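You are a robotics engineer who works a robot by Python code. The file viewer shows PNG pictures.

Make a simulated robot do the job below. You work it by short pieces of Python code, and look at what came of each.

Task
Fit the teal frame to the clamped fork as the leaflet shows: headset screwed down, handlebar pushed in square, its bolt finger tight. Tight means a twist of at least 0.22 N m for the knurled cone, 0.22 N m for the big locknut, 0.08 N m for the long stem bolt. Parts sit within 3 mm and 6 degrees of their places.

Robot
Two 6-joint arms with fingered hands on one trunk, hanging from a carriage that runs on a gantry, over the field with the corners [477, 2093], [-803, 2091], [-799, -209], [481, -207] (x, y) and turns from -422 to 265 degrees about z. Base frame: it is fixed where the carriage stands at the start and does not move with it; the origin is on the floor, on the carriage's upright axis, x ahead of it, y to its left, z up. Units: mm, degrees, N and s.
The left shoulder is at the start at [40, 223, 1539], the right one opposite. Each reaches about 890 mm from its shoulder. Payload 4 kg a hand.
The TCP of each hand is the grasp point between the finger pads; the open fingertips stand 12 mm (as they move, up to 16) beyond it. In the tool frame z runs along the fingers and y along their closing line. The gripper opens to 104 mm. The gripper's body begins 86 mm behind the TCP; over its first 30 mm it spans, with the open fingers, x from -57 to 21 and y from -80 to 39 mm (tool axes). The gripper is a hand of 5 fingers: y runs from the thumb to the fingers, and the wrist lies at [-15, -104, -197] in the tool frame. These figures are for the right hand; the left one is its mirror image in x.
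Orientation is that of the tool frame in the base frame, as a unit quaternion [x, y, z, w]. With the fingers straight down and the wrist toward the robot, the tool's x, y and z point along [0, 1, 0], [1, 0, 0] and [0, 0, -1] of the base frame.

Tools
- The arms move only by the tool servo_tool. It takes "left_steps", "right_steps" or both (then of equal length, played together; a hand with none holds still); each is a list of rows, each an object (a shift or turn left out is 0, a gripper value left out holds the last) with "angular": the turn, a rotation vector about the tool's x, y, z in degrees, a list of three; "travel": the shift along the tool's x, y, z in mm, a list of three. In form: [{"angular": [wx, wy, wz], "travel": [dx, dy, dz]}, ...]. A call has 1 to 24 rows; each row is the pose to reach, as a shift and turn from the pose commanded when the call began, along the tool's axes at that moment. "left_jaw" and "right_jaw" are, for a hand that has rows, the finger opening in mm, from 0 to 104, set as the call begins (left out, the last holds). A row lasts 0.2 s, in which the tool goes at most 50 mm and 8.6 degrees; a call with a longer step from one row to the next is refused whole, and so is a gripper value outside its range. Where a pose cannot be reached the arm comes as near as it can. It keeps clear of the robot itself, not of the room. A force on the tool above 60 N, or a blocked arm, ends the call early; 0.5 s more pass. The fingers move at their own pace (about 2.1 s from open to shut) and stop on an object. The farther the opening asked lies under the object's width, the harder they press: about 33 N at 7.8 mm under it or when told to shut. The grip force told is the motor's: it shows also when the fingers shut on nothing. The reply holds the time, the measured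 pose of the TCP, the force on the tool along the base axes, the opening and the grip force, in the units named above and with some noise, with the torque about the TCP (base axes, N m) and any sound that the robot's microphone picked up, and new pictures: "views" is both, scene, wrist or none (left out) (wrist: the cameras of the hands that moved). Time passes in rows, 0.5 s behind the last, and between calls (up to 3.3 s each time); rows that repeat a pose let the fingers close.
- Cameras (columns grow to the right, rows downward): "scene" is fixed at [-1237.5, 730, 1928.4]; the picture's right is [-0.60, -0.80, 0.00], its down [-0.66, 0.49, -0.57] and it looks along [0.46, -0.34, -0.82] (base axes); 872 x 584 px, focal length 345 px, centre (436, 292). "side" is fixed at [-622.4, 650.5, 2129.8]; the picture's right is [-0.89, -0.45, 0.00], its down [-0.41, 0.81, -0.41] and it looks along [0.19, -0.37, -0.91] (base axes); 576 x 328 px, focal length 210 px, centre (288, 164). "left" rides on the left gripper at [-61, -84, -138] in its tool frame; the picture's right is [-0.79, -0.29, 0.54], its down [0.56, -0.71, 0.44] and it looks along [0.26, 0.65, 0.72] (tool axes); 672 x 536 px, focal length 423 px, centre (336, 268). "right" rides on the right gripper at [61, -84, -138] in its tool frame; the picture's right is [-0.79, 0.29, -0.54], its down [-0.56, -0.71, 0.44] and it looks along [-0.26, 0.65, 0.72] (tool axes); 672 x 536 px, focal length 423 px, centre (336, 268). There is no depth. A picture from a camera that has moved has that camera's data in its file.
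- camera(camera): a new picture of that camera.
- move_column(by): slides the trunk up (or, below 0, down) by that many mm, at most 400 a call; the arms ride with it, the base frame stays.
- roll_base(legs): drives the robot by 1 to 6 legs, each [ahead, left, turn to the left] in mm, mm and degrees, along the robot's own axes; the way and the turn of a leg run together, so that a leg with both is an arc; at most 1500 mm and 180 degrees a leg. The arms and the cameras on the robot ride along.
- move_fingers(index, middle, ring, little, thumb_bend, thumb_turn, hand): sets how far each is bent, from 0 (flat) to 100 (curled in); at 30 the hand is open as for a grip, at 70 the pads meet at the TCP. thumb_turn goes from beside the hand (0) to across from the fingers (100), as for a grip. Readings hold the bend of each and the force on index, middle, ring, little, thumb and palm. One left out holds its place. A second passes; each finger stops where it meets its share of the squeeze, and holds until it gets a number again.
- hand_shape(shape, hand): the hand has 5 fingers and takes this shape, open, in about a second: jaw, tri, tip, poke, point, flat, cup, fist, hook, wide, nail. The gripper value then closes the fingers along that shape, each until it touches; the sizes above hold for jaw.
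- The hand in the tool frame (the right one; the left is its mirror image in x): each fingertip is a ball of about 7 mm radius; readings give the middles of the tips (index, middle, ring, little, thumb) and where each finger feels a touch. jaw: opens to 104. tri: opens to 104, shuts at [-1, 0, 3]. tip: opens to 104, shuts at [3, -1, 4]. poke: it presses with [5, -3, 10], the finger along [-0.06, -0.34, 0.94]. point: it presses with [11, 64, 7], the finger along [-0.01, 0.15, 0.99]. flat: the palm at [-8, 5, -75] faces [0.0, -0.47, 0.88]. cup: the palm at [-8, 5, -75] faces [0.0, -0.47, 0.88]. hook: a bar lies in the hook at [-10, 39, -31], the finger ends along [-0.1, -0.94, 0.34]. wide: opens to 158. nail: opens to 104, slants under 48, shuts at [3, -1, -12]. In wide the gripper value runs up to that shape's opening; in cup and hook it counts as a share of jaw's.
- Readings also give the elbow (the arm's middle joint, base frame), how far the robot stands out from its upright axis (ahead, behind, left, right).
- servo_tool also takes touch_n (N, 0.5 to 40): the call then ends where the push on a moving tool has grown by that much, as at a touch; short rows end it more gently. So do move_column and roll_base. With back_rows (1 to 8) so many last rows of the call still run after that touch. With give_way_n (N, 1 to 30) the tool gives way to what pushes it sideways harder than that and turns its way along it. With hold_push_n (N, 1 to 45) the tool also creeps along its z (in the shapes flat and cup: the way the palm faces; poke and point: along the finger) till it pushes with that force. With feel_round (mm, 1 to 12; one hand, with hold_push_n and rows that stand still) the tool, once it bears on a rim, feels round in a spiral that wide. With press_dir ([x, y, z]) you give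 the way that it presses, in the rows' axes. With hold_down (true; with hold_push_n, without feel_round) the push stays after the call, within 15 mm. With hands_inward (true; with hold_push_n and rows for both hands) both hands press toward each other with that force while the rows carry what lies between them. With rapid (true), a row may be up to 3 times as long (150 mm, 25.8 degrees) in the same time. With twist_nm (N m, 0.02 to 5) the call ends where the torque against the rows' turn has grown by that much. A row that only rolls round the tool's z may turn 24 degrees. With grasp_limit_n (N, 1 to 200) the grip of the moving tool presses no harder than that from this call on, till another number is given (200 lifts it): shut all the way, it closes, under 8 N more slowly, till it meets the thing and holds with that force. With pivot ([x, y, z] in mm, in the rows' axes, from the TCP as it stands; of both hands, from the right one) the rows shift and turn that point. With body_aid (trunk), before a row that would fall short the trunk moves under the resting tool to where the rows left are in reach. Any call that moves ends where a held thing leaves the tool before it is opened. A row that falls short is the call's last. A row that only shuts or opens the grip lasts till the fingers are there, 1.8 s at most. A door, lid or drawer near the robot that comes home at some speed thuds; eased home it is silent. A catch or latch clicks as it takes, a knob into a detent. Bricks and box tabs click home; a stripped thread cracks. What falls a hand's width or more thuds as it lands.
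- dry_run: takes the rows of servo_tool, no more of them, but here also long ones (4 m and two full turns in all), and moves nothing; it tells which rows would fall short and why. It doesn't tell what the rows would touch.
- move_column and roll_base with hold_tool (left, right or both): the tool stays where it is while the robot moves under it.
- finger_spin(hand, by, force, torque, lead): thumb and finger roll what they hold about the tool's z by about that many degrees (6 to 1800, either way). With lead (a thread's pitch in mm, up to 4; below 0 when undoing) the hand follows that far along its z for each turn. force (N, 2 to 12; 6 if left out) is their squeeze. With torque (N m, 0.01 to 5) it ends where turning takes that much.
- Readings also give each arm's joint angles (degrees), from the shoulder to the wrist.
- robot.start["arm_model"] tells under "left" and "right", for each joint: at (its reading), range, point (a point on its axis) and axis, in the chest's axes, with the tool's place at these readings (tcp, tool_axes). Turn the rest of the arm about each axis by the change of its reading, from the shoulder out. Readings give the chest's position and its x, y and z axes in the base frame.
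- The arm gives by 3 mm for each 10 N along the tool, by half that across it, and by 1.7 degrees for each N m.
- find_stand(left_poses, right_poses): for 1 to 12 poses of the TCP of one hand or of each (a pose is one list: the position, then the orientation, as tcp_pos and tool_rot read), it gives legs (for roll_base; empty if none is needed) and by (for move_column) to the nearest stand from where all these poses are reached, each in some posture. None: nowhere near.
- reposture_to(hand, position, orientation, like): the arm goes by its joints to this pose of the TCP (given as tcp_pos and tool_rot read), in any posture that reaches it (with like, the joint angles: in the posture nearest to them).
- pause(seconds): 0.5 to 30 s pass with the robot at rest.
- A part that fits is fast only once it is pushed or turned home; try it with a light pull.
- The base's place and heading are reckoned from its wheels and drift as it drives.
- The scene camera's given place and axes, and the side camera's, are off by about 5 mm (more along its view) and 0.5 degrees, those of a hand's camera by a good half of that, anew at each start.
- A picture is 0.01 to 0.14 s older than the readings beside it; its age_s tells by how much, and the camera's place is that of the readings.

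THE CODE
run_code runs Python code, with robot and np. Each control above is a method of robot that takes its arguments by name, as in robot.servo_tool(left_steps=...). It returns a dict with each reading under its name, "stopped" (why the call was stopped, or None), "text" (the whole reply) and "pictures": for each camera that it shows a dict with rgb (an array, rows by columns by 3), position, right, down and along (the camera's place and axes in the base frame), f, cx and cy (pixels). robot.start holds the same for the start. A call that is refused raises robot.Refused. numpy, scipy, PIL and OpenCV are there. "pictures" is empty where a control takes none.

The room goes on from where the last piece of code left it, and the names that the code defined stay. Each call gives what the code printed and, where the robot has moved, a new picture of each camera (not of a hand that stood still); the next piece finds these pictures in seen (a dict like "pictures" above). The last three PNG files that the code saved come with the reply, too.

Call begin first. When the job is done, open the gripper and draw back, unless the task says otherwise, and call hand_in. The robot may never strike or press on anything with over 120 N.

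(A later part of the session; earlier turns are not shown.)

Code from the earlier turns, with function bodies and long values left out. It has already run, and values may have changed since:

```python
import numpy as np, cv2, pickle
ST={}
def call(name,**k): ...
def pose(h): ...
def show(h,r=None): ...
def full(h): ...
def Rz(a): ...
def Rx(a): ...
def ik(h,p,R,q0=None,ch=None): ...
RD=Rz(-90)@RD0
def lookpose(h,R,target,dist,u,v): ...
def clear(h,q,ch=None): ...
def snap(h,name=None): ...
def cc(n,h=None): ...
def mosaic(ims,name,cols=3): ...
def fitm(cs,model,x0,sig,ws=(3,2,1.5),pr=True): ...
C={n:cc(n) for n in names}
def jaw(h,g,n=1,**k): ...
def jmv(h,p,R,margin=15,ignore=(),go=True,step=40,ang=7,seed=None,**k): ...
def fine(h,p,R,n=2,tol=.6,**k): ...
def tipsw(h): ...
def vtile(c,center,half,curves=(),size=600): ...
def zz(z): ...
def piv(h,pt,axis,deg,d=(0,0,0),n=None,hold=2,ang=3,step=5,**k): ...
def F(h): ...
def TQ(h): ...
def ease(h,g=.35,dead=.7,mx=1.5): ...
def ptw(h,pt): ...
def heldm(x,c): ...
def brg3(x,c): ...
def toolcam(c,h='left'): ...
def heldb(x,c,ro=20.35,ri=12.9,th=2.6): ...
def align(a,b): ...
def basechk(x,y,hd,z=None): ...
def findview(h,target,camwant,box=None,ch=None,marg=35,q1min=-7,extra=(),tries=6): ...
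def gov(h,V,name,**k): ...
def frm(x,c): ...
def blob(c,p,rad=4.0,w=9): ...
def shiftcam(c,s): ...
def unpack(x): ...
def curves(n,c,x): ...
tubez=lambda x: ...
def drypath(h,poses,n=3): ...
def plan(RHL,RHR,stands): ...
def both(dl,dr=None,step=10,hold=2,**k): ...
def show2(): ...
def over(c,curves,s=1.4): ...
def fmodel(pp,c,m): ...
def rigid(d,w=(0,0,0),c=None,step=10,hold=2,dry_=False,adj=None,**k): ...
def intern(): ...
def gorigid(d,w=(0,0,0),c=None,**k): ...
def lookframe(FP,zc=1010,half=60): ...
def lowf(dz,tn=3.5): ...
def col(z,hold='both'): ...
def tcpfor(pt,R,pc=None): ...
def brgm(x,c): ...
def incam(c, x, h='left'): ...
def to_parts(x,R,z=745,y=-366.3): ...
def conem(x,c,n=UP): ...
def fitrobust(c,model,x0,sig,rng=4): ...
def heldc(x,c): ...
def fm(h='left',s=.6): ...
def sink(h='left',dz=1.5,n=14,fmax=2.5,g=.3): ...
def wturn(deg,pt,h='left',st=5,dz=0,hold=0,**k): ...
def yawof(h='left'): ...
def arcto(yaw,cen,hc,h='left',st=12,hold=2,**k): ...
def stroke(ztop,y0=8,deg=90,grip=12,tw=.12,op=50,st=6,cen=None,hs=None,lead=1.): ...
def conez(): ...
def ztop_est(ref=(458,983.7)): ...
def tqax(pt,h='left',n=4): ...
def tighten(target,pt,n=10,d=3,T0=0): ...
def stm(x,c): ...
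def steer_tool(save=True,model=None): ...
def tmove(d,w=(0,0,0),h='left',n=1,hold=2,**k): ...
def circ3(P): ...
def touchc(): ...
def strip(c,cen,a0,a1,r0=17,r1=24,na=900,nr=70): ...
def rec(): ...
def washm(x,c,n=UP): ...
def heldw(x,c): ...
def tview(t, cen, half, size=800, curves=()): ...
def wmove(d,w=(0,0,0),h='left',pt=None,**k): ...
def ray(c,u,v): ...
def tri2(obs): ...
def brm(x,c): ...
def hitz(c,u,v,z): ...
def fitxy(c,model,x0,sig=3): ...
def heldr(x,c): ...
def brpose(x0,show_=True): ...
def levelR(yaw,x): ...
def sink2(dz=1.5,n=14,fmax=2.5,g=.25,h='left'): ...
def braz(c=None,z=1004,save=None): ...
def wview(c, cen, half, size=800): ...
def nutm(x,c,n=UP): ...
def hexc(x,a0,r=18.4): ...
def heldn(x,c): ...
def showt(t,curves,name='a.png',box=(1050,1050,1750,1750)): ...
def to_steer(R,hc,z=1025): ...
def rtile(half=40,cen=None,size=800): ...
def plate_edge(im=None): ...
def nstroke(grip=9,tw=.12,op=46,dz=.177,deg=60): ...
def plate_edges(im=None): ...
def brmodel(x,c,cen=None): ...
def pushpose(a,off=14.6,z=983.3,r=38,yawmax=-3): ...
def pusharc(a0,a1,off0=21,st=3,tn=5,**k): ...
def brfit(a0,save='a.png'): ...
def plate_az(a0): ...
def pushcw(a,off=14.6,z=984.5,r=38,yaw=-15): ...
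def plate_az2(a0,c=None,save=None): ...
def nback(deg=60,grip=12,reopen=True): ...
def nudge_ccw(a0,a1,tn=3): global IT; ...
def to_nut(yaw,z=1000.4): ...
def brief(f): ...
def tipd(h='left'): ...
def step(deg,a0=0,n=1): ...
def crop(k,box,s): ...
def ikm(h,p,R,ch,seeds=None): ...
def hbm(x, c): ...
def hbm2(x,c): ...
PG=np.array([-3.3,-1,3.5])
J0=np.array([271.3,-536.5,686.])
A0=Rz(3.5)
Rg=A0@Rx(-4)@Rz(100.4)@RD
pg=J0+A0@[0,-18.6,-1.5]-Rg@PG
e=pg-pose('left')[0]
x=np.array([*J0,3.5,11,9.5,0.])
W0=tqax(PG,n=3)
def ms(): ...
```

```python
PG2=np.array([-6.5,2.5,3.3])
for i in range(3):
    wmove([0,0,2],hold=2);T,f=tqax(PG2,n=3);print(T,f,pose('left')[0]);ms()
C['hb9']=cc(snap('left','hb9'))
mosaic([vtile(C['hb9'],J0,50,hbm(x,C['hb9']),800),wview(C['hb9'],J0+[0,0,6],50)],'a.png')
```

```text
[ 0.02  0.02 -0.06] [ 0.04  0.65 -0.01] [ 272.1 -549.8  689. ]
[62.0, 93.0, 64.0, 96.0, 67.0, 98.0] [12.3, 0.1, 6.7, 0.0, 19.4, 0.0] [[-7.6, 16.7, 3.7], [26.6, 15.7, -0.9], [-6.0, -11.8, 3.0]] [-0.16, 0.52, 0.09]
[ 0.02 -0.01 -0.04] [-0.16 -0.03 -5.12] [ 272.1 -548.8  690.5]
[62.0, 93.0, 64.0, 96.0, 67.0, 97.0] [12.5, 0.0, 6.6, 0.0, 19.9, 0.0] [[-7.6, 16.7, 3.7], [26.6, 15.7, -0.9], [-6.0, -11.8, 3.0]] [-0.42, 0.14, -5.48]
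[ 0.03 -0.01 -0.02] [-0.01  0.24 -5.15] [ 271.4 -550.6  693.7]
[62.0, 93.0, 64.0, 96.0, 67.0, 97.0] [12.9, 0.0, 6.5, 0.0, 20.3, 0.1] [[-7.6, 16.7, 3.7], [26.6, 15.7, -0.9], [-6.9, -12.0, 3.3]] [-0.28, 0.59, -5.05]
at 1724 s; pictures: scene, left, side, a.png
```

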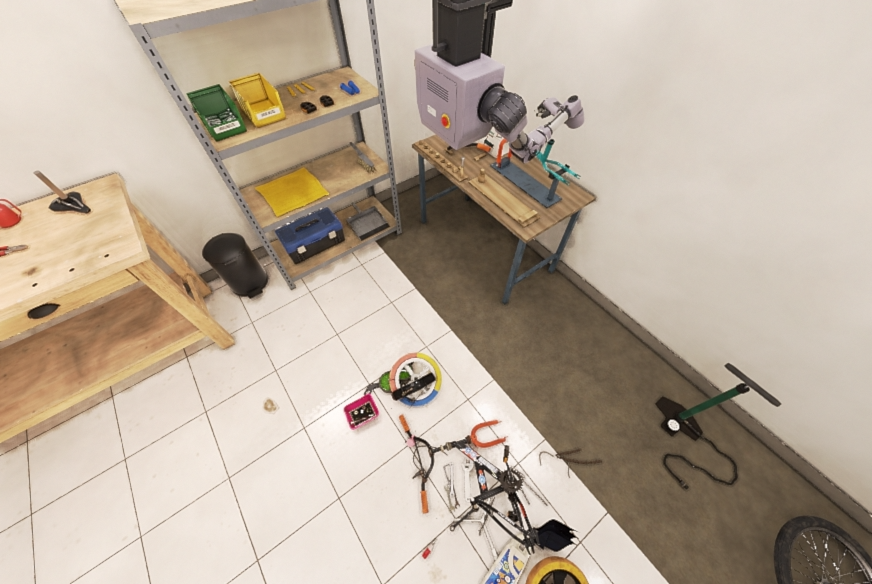

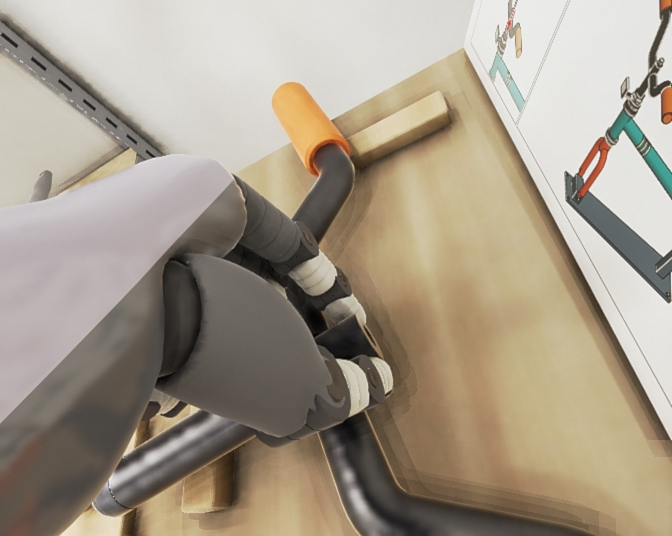

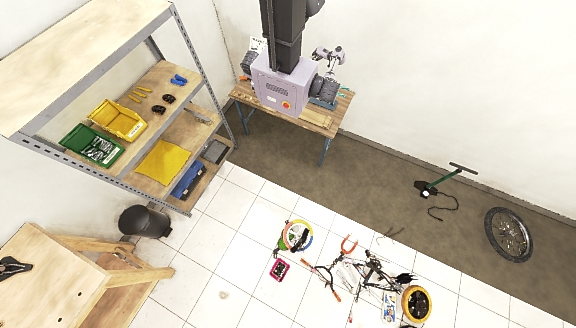

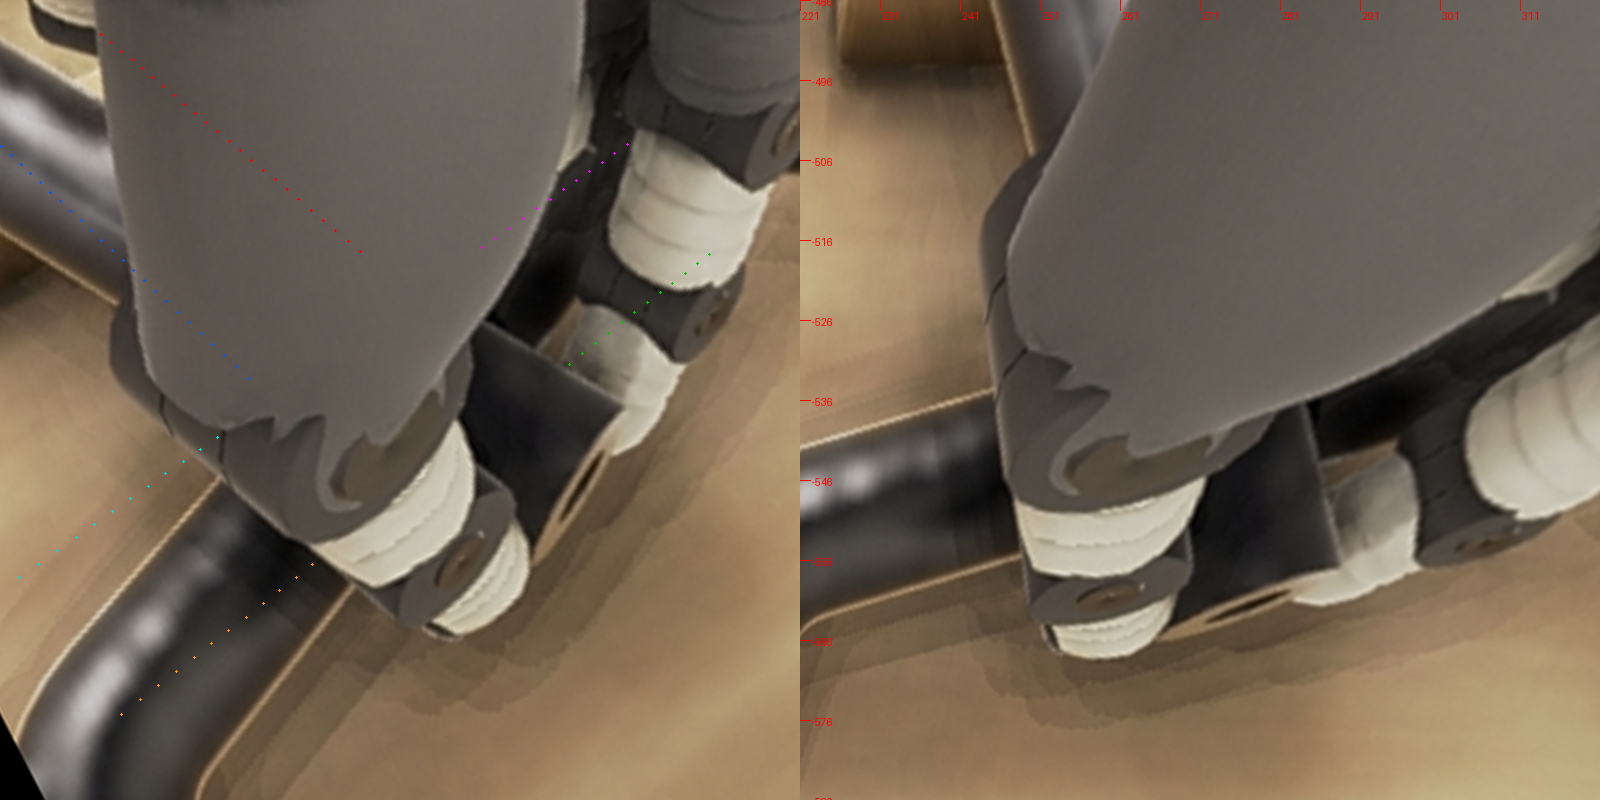

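```python
for i in range(3):
    wmove([-2.5,0,0],w=(0,0,-4.5),pt=PG2,n=3,hold=2);T,f=tqax(PG2,n=1);print(T,f,pose('left')[0]);ms()
for i in range(5):
    wmove([0,0,-1.6],hold=2);T,f=tqax(PG2,n=1);print(T,f,pose('left')[0])
    if f[2]>-.8:break
C['hb10']=cc(snap('left','hb10'))
mosaic([wview(C['hb10'],J0+[60,0,0],160),wview(C['hb10'],J0,50)],'a.png')
```

```text
[-0.    0.   -0.01] [ 0.   -0.14 -5.32] [ 269.  -550.7  692.2]
[62.0, 93.0, 65.0, 96.0, 67.0, 97.0] [13.0, 0.0, 6.5, 0.0, 20.6, 0.0] [[-7.6, 16.7, 3.7], [27.0, 15.0, -0.5], [-6.9, -12.0, 3.3]] [0.0, -0.14, -5.32]
[0.02 0.02 0.03] [-0.26  0.08 -5.22] [ 268.8 -550.8  693.3]
[62.0, 93.0, 65.0, 96.0, 67.0, 97.0] [13.0, 0.0, 6.6, 0.1, 20.7, 0.0] [[-7.6, 16.7, 3.7], [27.0, 15.0, -0.5], [-6.9, -12.0, 3.3]] [-0.26, 0.08, -5.22]
[ 0.01  0.01 -0.  ] [ 0.07 -0.18 -5.09] [ 264.5 -548.6  694.6]
[62.0, 93.0, 65.0, 96.0, 67.0, 97.0] [12.9, 0.1, 6.8, 0.0, 21.1, 0.1] [[-7.6, 16.7, 3.7], [27.0, 15.0, -0.5], [-6.9, -12.0, 3.3]] [0.07, -0.18, -5.09]
[ 0.04 -0.02  0.  ] [ 0.09 -0.34 -4.93] [ 265.5 -550.4  690.7]
[ 0.03 -0.02  0.01] [-0.16 -0.47 -4.83] [ 265.8 -550.3  690.5]
[-0.02  0.02 -0.03] [ 0.33  0.44 -3.44] [ 266.2 -548.8  688.4]
[-0.04  0.01  0.02] [ 0.22  0.51 -2.57] [ 265.9 -548.8  687.4]
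[-0.12  0.03 -0.01] [-0.89  1.76 -0.78] [ 267.1 -549.   687.6]
at 1735 s; pictures: scene, left, side, a.png
```

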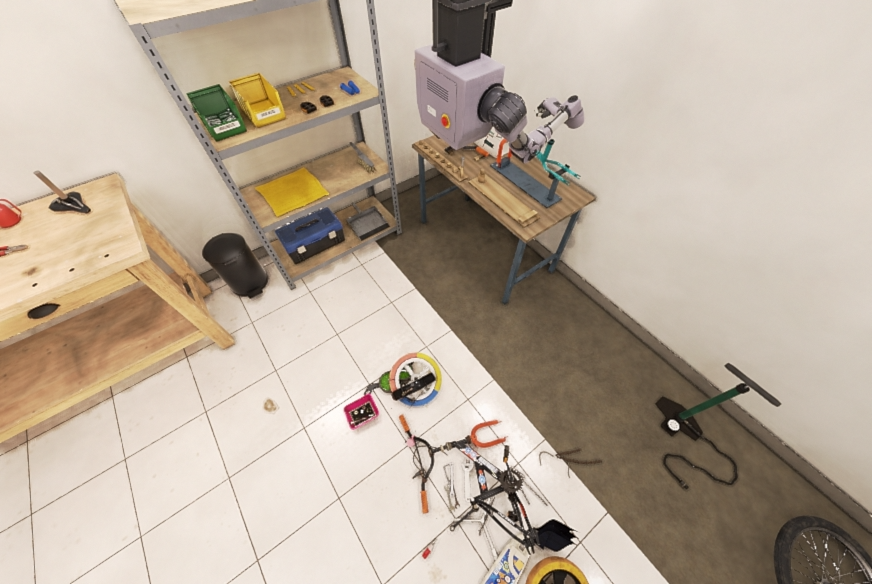

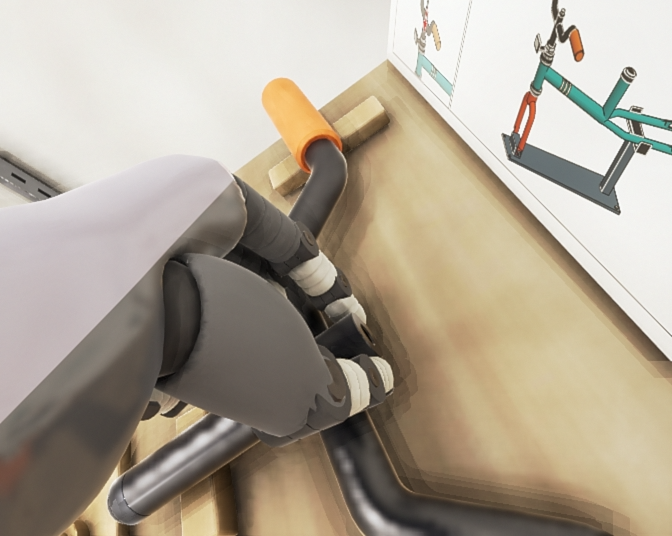

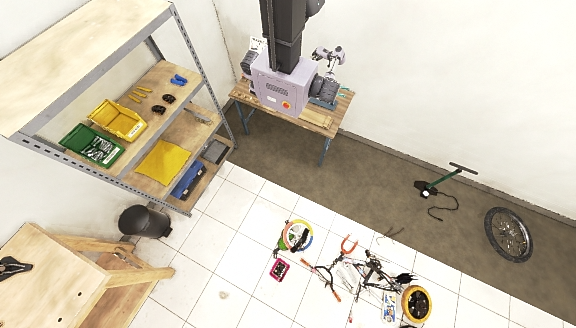

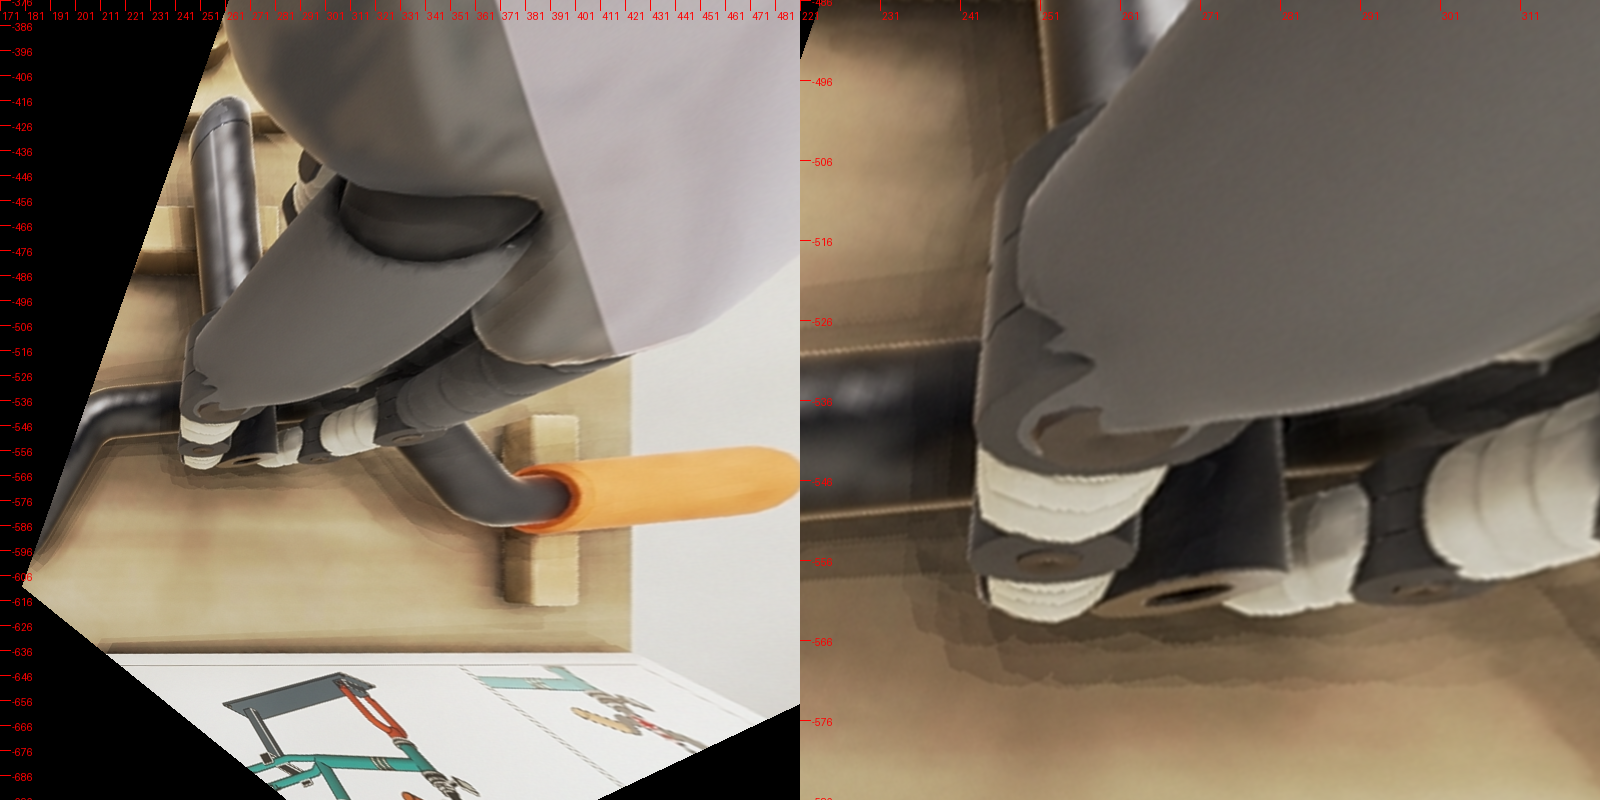

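```python
wmove([0,0,-.8],w=(-3,0,0),pt=PG2,n=3,hold=2);print(tqax(PG2,n=1))
call('move_fingers',ring=50,hand='left');ms()
call('move_fingers',index=54,thumb_bend=56,hand='left');call('pause',seconds=.5);ms()
wmove([0,0,60],n=12,touch_n=2.5)
R=Rz(40)@RD;p=lookpose('left',R,J0,330,500,260)
jmv('left',p,R);call('pause',seconds=.5);C['hb11']=cc(snap('left','hb11'))
wview(C['hb11'],(262,-520,686),230,1400).save('a.png')
```

```text
(array([ 0.01, -0.03,  0.01]), array([-0.7 ,  1.36,  2.03]))
[62.0, 93.0, 52.0, 96.0, 66.0, 97.0] [14.4, 0.0, 1.5, 0.1, 18.6, 0.0] [[-6.7, 17.5, 3.9], [28.7, 32.1, -0.3], [-7.0, -11.2, 2.7]] [-1.73, 0.36, 2.12]
[54.0, 93.0, 53.0, 96.0, 47.0, 96.0] [0.0, 0.0, 2.1, 0.0, 2.4, 0.0] [[-7.9, 26.5, 4.8], [28.9, 30.4, -0.6], [-4.7, -39.0, 1.6]] [0.1, -0.1, 0.32]
STOP stopped in row 5 (left hand): the held thing left the tool; the commanded pose is now the measured one
jmv left [ 277. -421.  831.] q [-37.  50.   0. 114.   2. -56.  78.] {'bar': (24, 0), 'stem': (12, 4), 'table': (37, 0)}  zmin 702
Traceback (most recent call last):
  File "code230", line 6, in <module>
    jmv('left',p,R);call('pause',seconds=.5);C['hb11']=cc(snap('left','hb11'))
    ~~~^^^^^^^^^^^^
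RuntimeError: move not made
at 1741 s; pictures: scene, left, side
```

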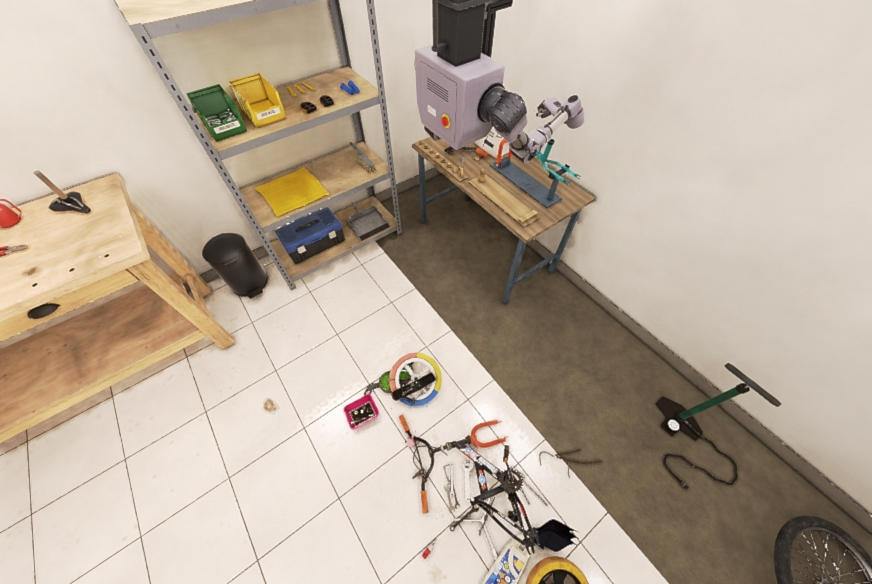

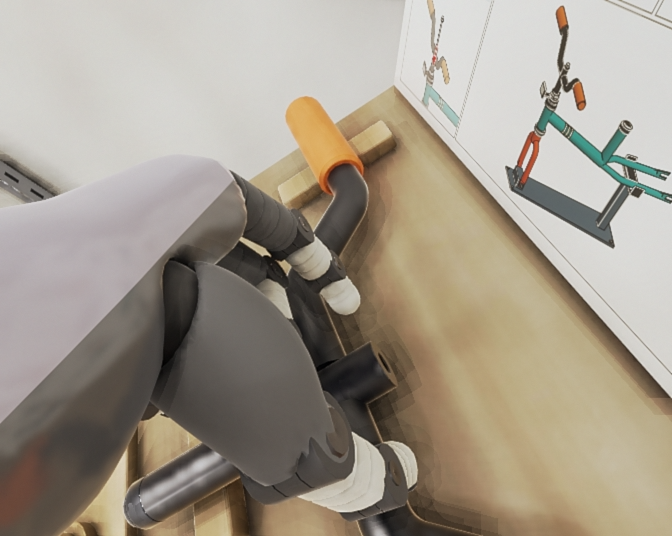

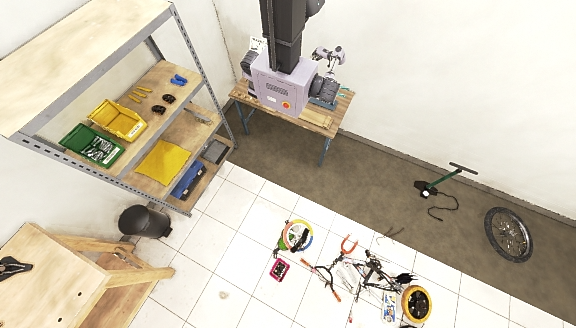

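```python
show('left')
wmove([0,0,60],n=8,touch_n=2.5)
R=Rz(40)@RD;p=lookpose('left',R,J0,330,500,260)
jmv('left',p,R);call('pause',seconds=.5);C['hb11']=cc(snap('left','hb11'))
wview(C['hb11'],(262,-520,686),230,1400).save('a.png')
```

```text
left p [ 265.6 -549.8  701.9] F [-0.9 -0.7 -0.5] T [0.   0.02 0.01] gap 57.3 grip 0.0 ff [0.0, 0.1, 0.1, 0.1, 0.1, 0.1] stop stopped in row 5 (left hand): the held thing left the tool; the commanded pose is now the measured one
at 1747 s; pictures: scene, left, side, a.png
```

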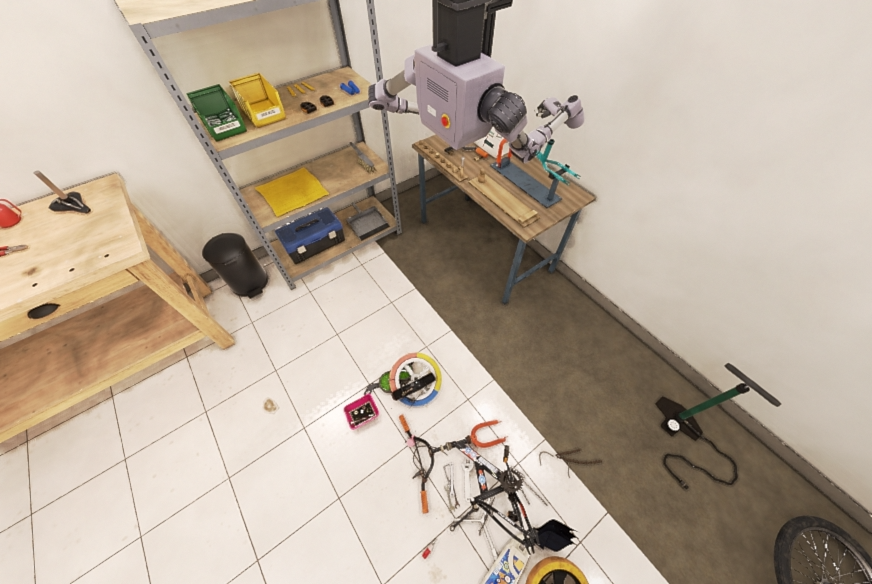

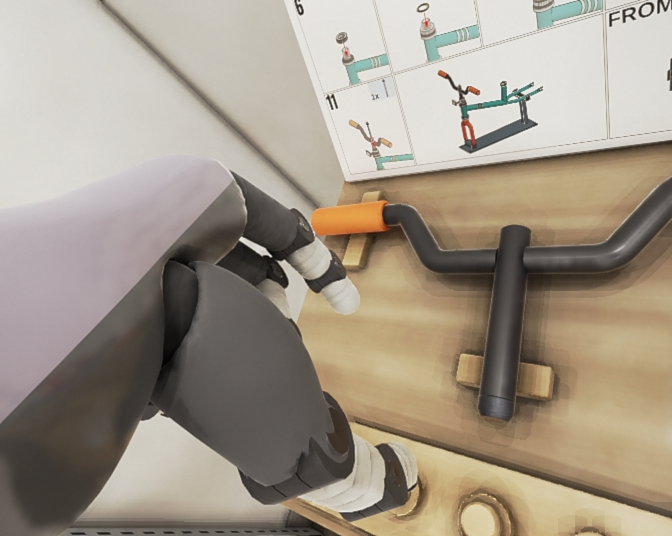

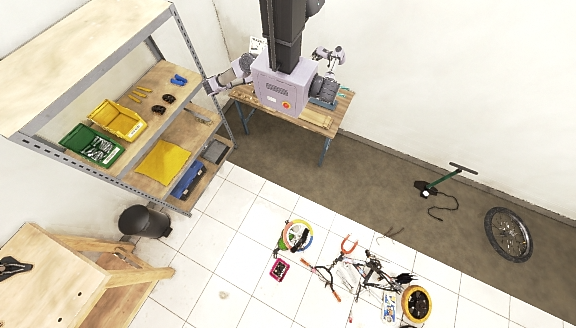

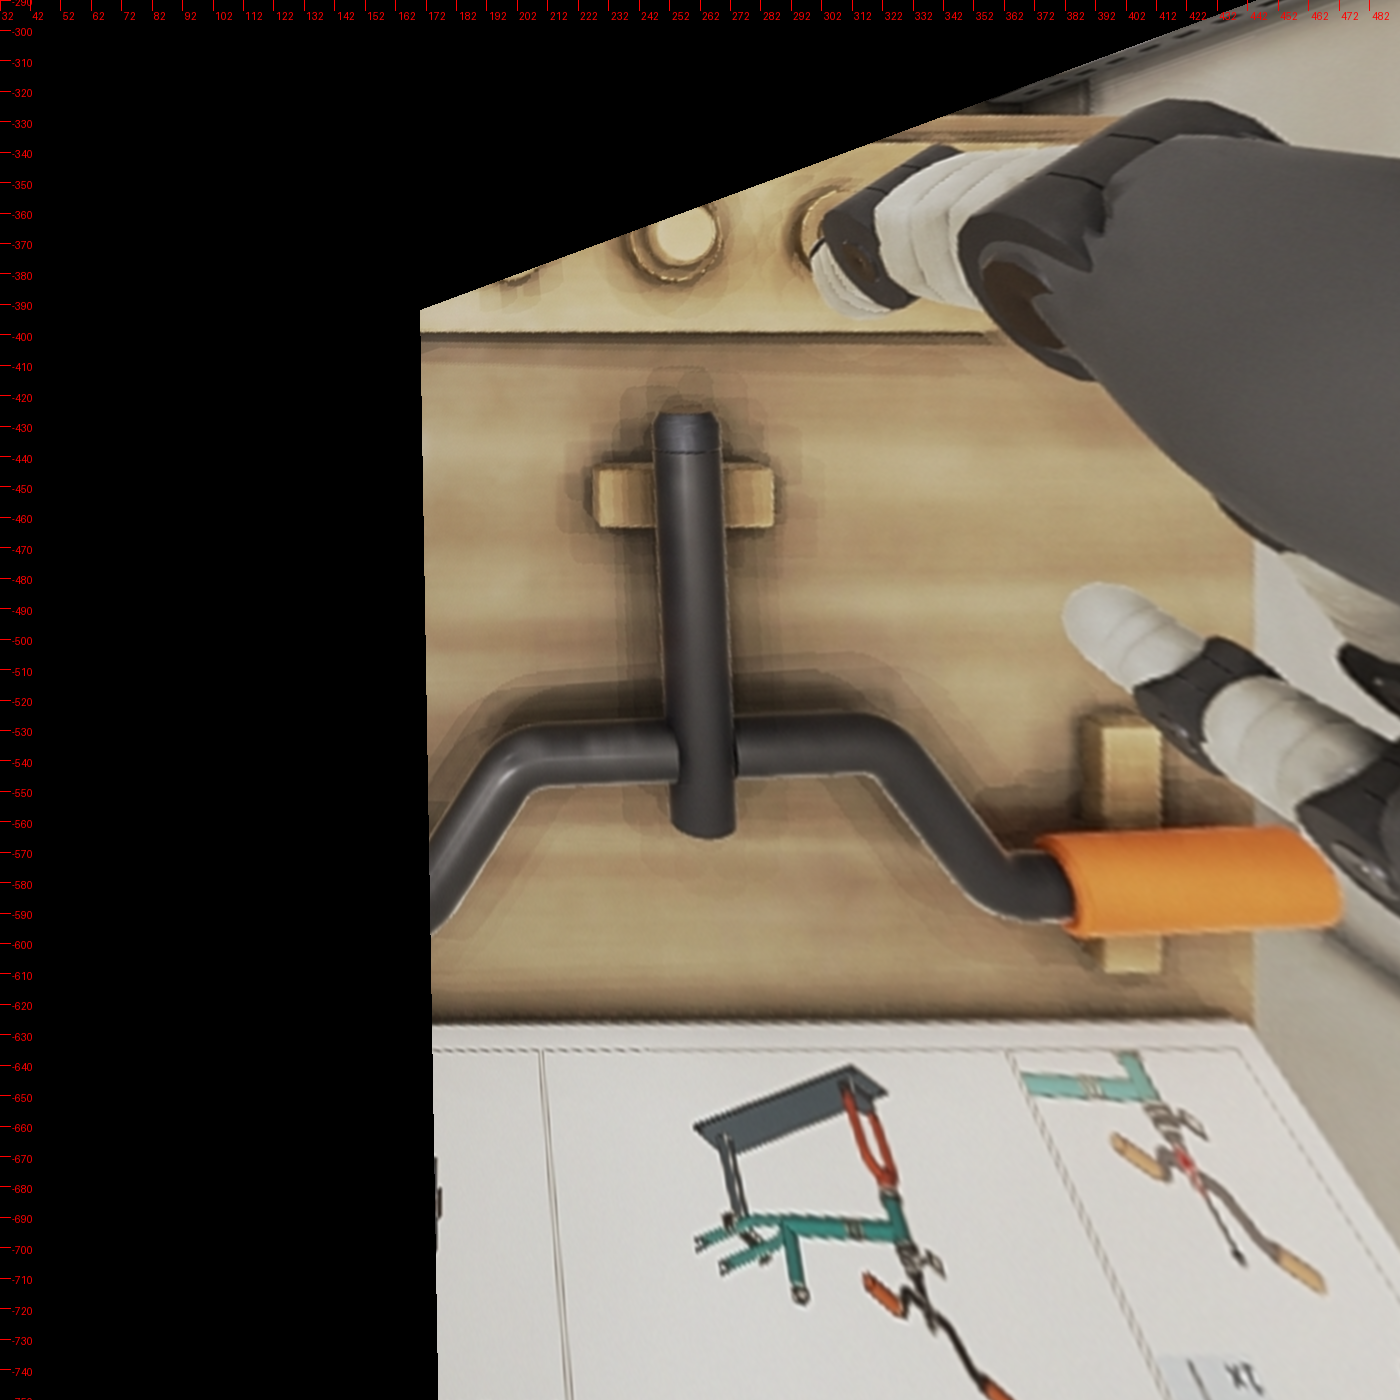

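```python
J0=np.array([262.,-536,686.]);A0=Rz(2.3)
Rg=A0@Rz(31.5)@RD;JT=np.array([5.2,-.5,2.5])
Q=Rz(-90)@Rx(-90)@A0.T
R1=Q@Rg;print(R1.round(2))
def okq(q): return q[1]>=-8 and abs(q[5])<=110 and abs(q[4])<=158 and 22<=q[3]<=138 and abs(q[6])<=165
def mc(q,ch,h='left',ig=('bar','stem','table','refl','fork','head')): return min((round(v[0]),k) for k,v in clear(h,q,ch).items() if k not in ig)
for b in [(-229,-97,-90),(-100,-97,-90),(-100,-97,-105),(0,-97,-105),(0,-150,-120),(-100,-150,-110),(-229,-97,-105)]:
    for z in (1250,1350,1450):
        ch=(np.array([b[0],b[1],z*1.]),Rz(b[2]))
        s=[]
        for q in ikm('left',zz(1125)-R1@JT,R1,ch,seeds=([20,10,0,60,120,-80,-80],[20,10,0,50,-60,80,80])):
            q2,e=ik('left',zz(1045)-R1@JT,R1,q,ch)
            s.append((q.round(0).astype(int).tolist(),okq(q),e<.5 and okq(q2),mc(q2,ch)))
        print(b,z,s)
```

```text
[[ 0.   -0.   -1.  ]
 [-0.85 -0.52 -0.  ]
 [-0.52  0.85 -0.  ]]
(-229, -97, -90) 1250 [([21, 32, 0, 92, 146, -60, -43], np.True_, np.True_, (74, 'tube')), ([22, 18, 0, 76, -44, 71, 126], np.True_, np.True_, (74, 'tube'))]
(-229, -97, -90) 1350 [([20, 26, 0, 77, 145, -73, -54], np.True_, np.True_, (74, 'tube')), ([21, 15, 0, 60, -43, 82, 113], np.True_, np.True_, (74, 'tube'))]
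(-229, -97, -90) 1450 [([26, 21, 0, 50, 141, -89, -67], np.True_, np.False_, (84, 'tube')), ([28, 12, 0, 30, -47, 98, 96], np.True_, np.False_, (87, 'tube'))]
(-100, -97, -90) 1250 [([20, 11, 0, 103, 120, -55, -33], np.True_, np.True_, (74, 'tube')), ([22, 1, 0, 81, -60, 66, 128], np.True_, np.True_, (74, 'tube'))]
(-100, -97, -90) 1350 [([17, 10, 0, 87, 127, -65, -50], np.True_, np.True_, (74, 'tube')), ([19, 0, 0, 66, -56, 74, 112], np.True_, np.True_, (74, 'tube'))]
(-100, -97, -90) 1450 [([21, 8, 0, 63, 131, -78, -67], np.True_, np.False_, (77, 'tube')), ([23, 0, 0, 42, -53, 86, 95], np.True_, np.False_, (80, 'tube'))]
(-100, -97, -105) 1250 [([6, 42, 0, 108, 161, -38, -60], np.False_, np.True_, (74, 'tube')), ([7, 22, 0, 96, -39, 50, 118], np.True_, np.True_, (74, 'tube'))]
(-100, -97, -105) 1350 [([4, 33, 0, 95, 156, -53, -67], np.True_, np.True_, (74, 'tube')), ([5, 17, 0, 82, -37, 63, 106], np.True_, np.True_, (74, 'tube'))]
(-100, -97, -105) 1450 [([7, 25, 0, 75, 152, -69, -75], np.True_, np.True_, (74, 'tube')), ([8, 13, 0, 61, -36, 77, 94], np.True_, np.True_, (74, 'tube'))]
(0, -97, -105) 1250 [([10, 18, 0, 115, 119, -37, -36], np.True_, np.True_, (74, 'tube')), ([12, 5, 0, 94, -58, 50, 123], np.True_, np.True_, (74, 'tube'))]
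(0, -97, -105) 1350 [([7, 16, 0, 99, 133, -48, -58], np.True_, np.True_, (74, 'tube')), ([9, 3, 0, 80, -50, 60, 106], np.True_, np.True_, (74, 'tube'))]
(0, -97, -105) 1450 [([10, 13, 0, 78, 139, -63, -74], np.True_, np.True_, (74, 'tube')), ([11, 2, 0, 60, -45, 72, 91], np.True_, np.True_, (74, 'tube'))]
(0, -150, -120) 1250 [([-13, 25, 0, 119, -24, 30, 97], np.True_, np.True_, (74, 'tube'))]
(0, -150, -120) 1350 [([-15, 17, 0, 104, -26, 46, 89], np.True_, np.True_, (74, 'tube'))]
(0, -150, -120) 1450 [([-12, 12, 0, 84, -26, 62, 82], np.True_, np.True_, (74, 'tube'))]
(-100, -150, -110) 1250 [([-11, 32, 0, 113, -20, 40, 103], np.True_, np.True_, (74, 'tube'))]
(-100, -150, -110) 1350 [([-11, 23, 0, 98, -25, 56, 97], np.True_, np.True_, (74, 'tube'))]
(-100, -150, -110) 1450 [([-7, 17, 0, 77, -28, 71, 90], np.True_, np.True_, (74, 'tube'))]
(-229, -97, -105) 1250 [([-2, 43, 0, 94, -10, 57, 106], np.True_, np.True_, (74, 'tube'))]
(-229, -97, -105) 1350 [([1, 33, 0, 77, -19, 71, 103], np.True_, np.True_, (74, 'tube'))]
(-229, -97, -105) 1450 [([8, 25, 0, 52, -26, 88, 95], np.True_, np.False_, (76, 'tube'))]
at 1747 s; pictures: none, as the robot has not moved
```

```python
call('hand_shape',shape='tri',hand='left');jaw('left',58,6,grasp_limit_n=26);full('left')
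pg=J0-Rg@JT
for t in ST['left_fingertips']: print((A0.T@(pg+Rg@np.array(t)-J0)).round(1))
jmv('left',pg+[0,0,70],Rg)
fine('left',pg+[0,0,30],Rg);call('pause',seconds=.5)
C['hb12']=cc(snap('left','hb12'))
x=np.array([*J0,2.3,11,9.5,0.])
x=fitm([C['hb11'],C['hb12']],lambda x,c:hbm(np.r_[x[:4],11,9.5,0],c),x[:4],[2,2,1,1],(3,2));x=np.r_[x,11,9.5,0]
mosaic([vtile(C['hb12'],J0,70,hbm(x,C['hb12']),800),wview(C['hb12'],J0,70)],'a.png')
```

```text
left p [ 277.3 -419.3  830.8] F [-0.3 -0.7 -0.8] T [ 0.   -0.01  0.01] gap 57.1 grip 0.1 ff [0.1, 0.1, 0.0, 0.0, 0.0, 0.0] stop None
  axes x [ 0.76  0.64 -0.  ] y [ 0.64 -0.76  0.  ] z [ 0. -0. -1.] q [-37.5, 50.0, 0.0, 114.5, 1.3, -56.1, 78.5] elbow [258.4, -28.2, 1117.8]
  tips [[-9.0, 35.8, 3.1], [9.8, 35.9, 3.8], [25.6, -7.1, -55.3], [42.7, -10.3, -62.1], [-0.3, -36.8, 2.9]] bend [48.0, 48.0, 95.0, 96.0, 49.0, 100.0]
[  6.9 -38.4  -0.6]
[ 22.9 -28.6  -1.3]
[13.9 16.3 57.8]
[26.9 27.9 64.6]
[-23.7  28.1  -0.4]
fine err [ 0.49 -1.45  0.4 ] [-0.32 -0.11  0.24]
fit [ 263.69 -536.56  682.92    2.61] res 0.28 153
at 1754 s; pictures: scene, left, side, a.png
```

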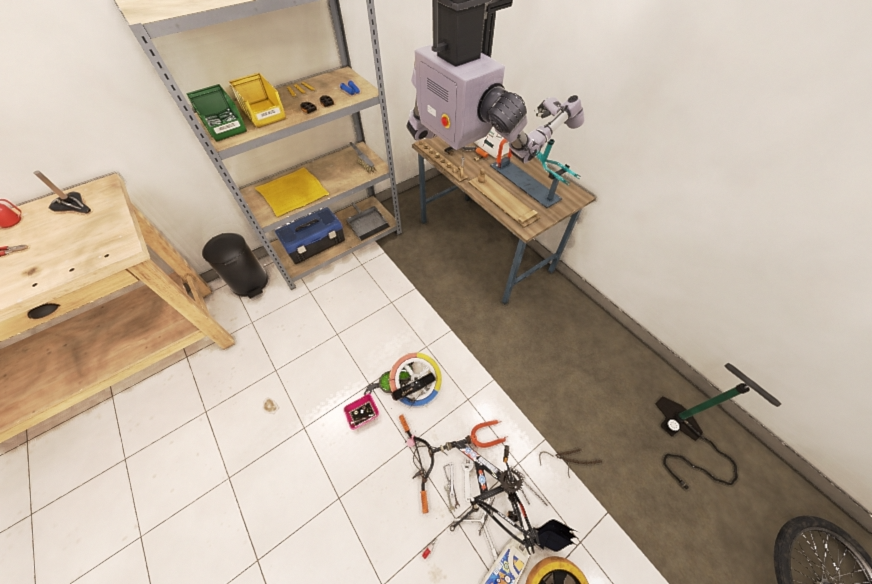

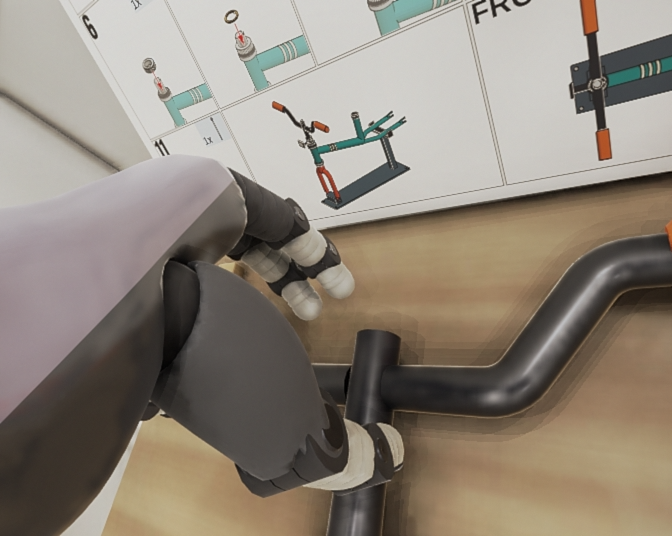

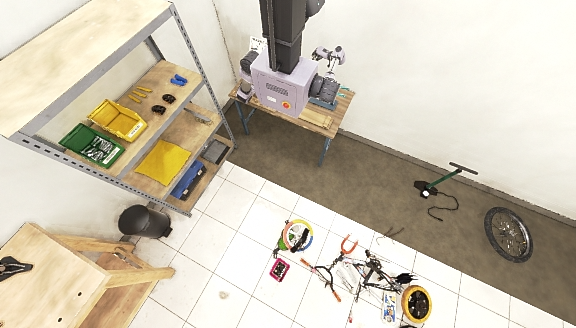

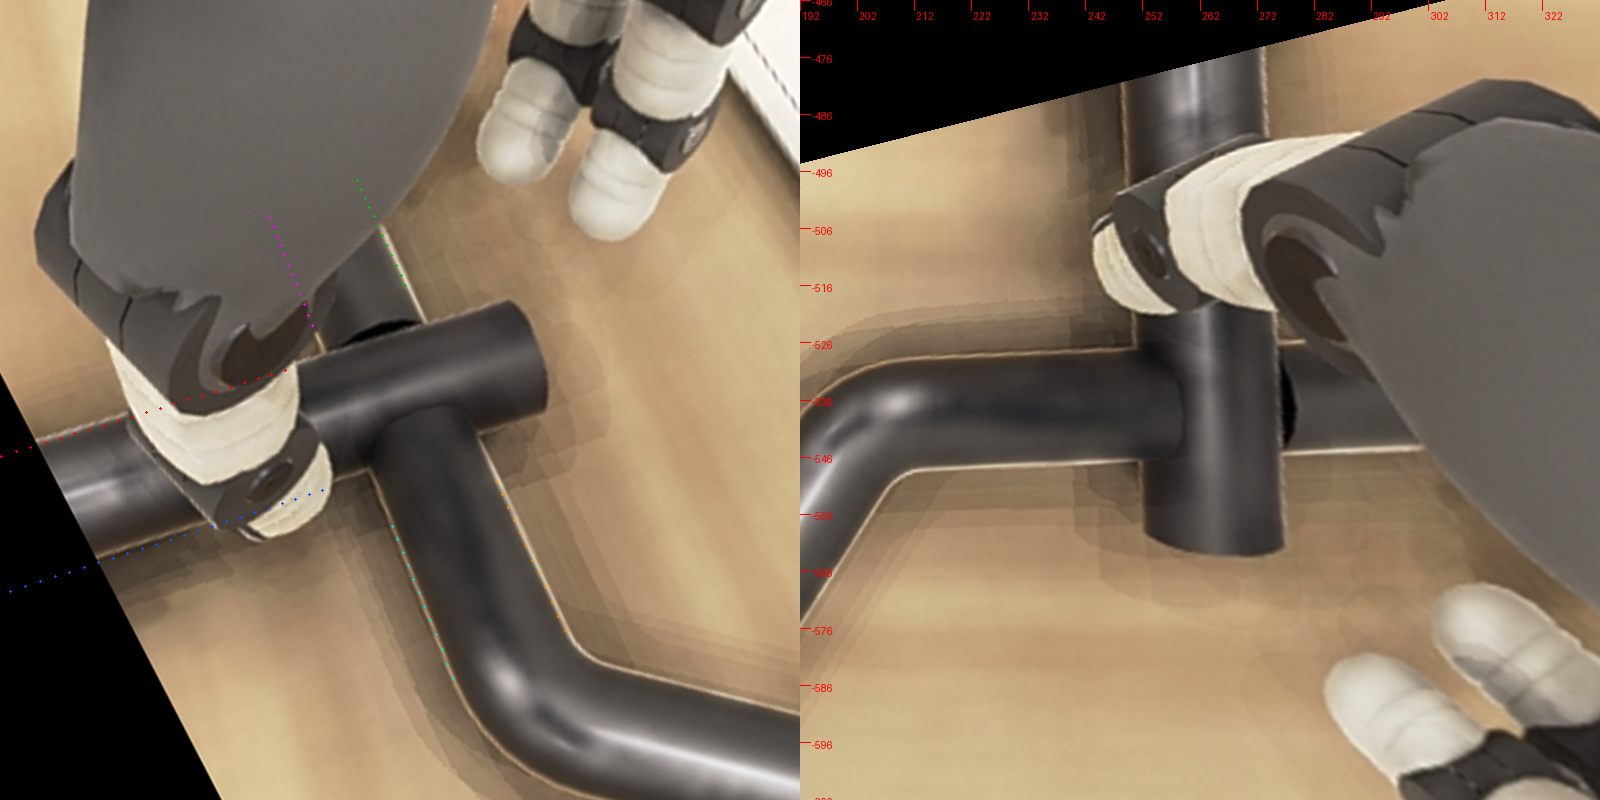

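```python
J0=np.array([262.6,-536,687.5]);pg=J0-Rg@JT
e=pg-pose('left')[0];print(e)
r=wmove([e[0],e[1],e[2]+12],n=6,touch_n=1.5);e=pg-pose('left')[0];print(e)
r=wmove([e[0]*.7,e[1]*.7,e[2]],n=6,touch_n=1.5);full('left')
print(((tipsw('left')-J0)@A0).round(1))
C['hb13']=cc(snap('left','hb13'))
x=np.array([*J0,2.3,11,9.5,0.])
mosaic([vtile(C['hb13'],J0,60,hbm(x,C['hb13']),800),wview(C['hb13'],J0,60)],'a.png')
```

```text
[ -0.14   1.59 -28.8 ]
[ -0.24   0.29 -13.  ]
left p [ 258.5 -539.3  690.8] F [ 0.2  0.1 -0.5] T [ 0.   -0.04 -0.01] gap 57.1 grip 0.1 ff [0.0, 0.1, 0.1, 0.0, 0.1, 0.0] stop None
  axes x [ 0.83  0.56 -0.  ] y [ 0.56 -0.83  0.01] z [ 0.   -0.01 -1.  ] q [-1.3, 20.0, 0.0, 71.3, -4.6, -40.0, 42.6] elbow [112.6, -162.0, 988.4]
  tips [[-9.0, 35.8, 3.1], [9.8, 35.9, 3.8], [25.6, -7.1, -55.3], [42.7, -10.3, -62.1], [-0.3, -36.8, 2.9]] bend [48.0, 48.0, 95.0, 96.0, 49.0, 100.0]
[[  6.9 -38.3   0.4]
 [ 23.  -28.6  -0.3]
 [ 13.7  16.7  58.5]
 [ 26.6  28.4  65.3]
 [-23.8  28.    0.2]]
at 1757 s; pictures: scene, left, side, a.png
```

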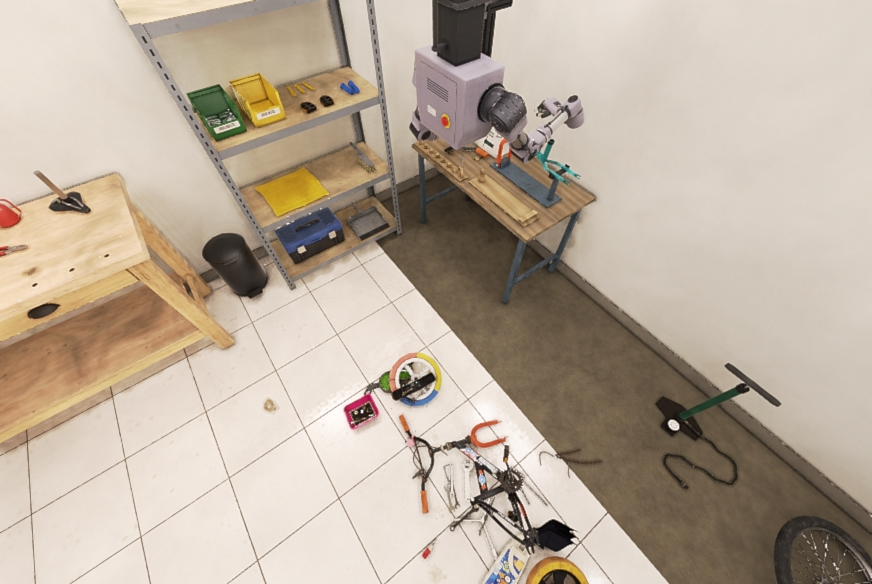

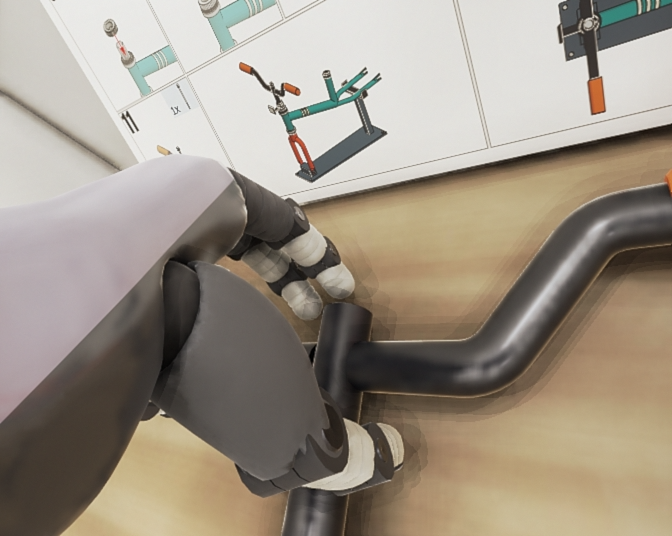

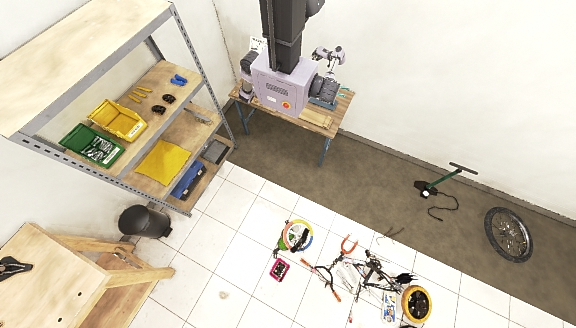

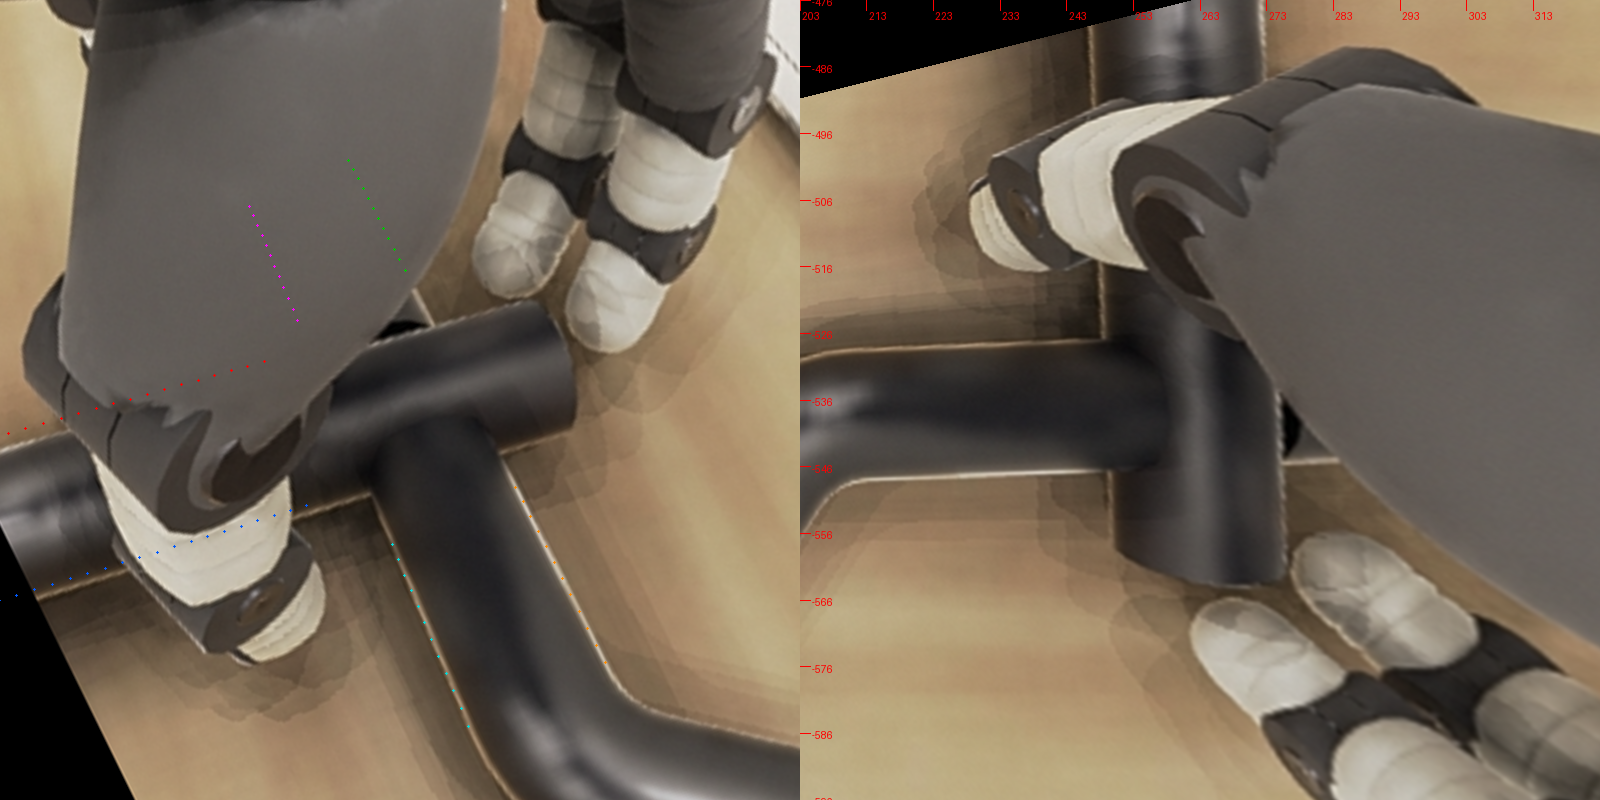

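```python
wmove([2,0,-1],hold=2)
W0=tqax(JT,n=3);print(W0)
def ms3(): print(ST['left_finger forces'],'gap',ST['left_finger_gap'],'tips',[ST['left_fingertips'][i] for i in(0,1,4)],'touch',[ST['left_touch'][i] for i in(0,1,4)],ST['left_mean force'])
jaw('left',5,8,grasp_limit_n=26);call('pause',seconds=1);ms3()
print(((tipsw('left')-J0)@A0).round(1),tqax(JT,n=2))
C['hb14']=cc(snap('left','hb14'))
mosaic([vtile(C['hb14'],J0,60,hbm(x,C['hb14']),800),wview(C['hb14'],J0,60)],'a.png')
```

```text
(array([-0.  , -0.02, -0.02]), array([0.06, 0.14, 0.02]))
[16.9, 14.3, 0.1, 0.0, 17.5, 0.1] gap 28.4 tips [[-7.4, 21.0, 3.4], [10.6, 21.8, 3.8], [-0.7, -22.2, 2.0]] touch [[-4.4, 21.7, 6.2], [6.5, 18.9, 3.2], [0.4, -18.0, 2.3]] [-1.6, 0.4, -0.12]
[[  0.5 -24.   -2.1]
 [ 16.3 -15.2  -2.5]
 [ 16.1  16.3  67.7]
 [ 28.4  26.8  71.6]
 [-16.4  16.3  -1.1]] (array([-0.12,  0.02, -0.02]), array([-1.35,  0.34, -0.04]))
at 1764 s; pictures: scene, left, side, a.png
```

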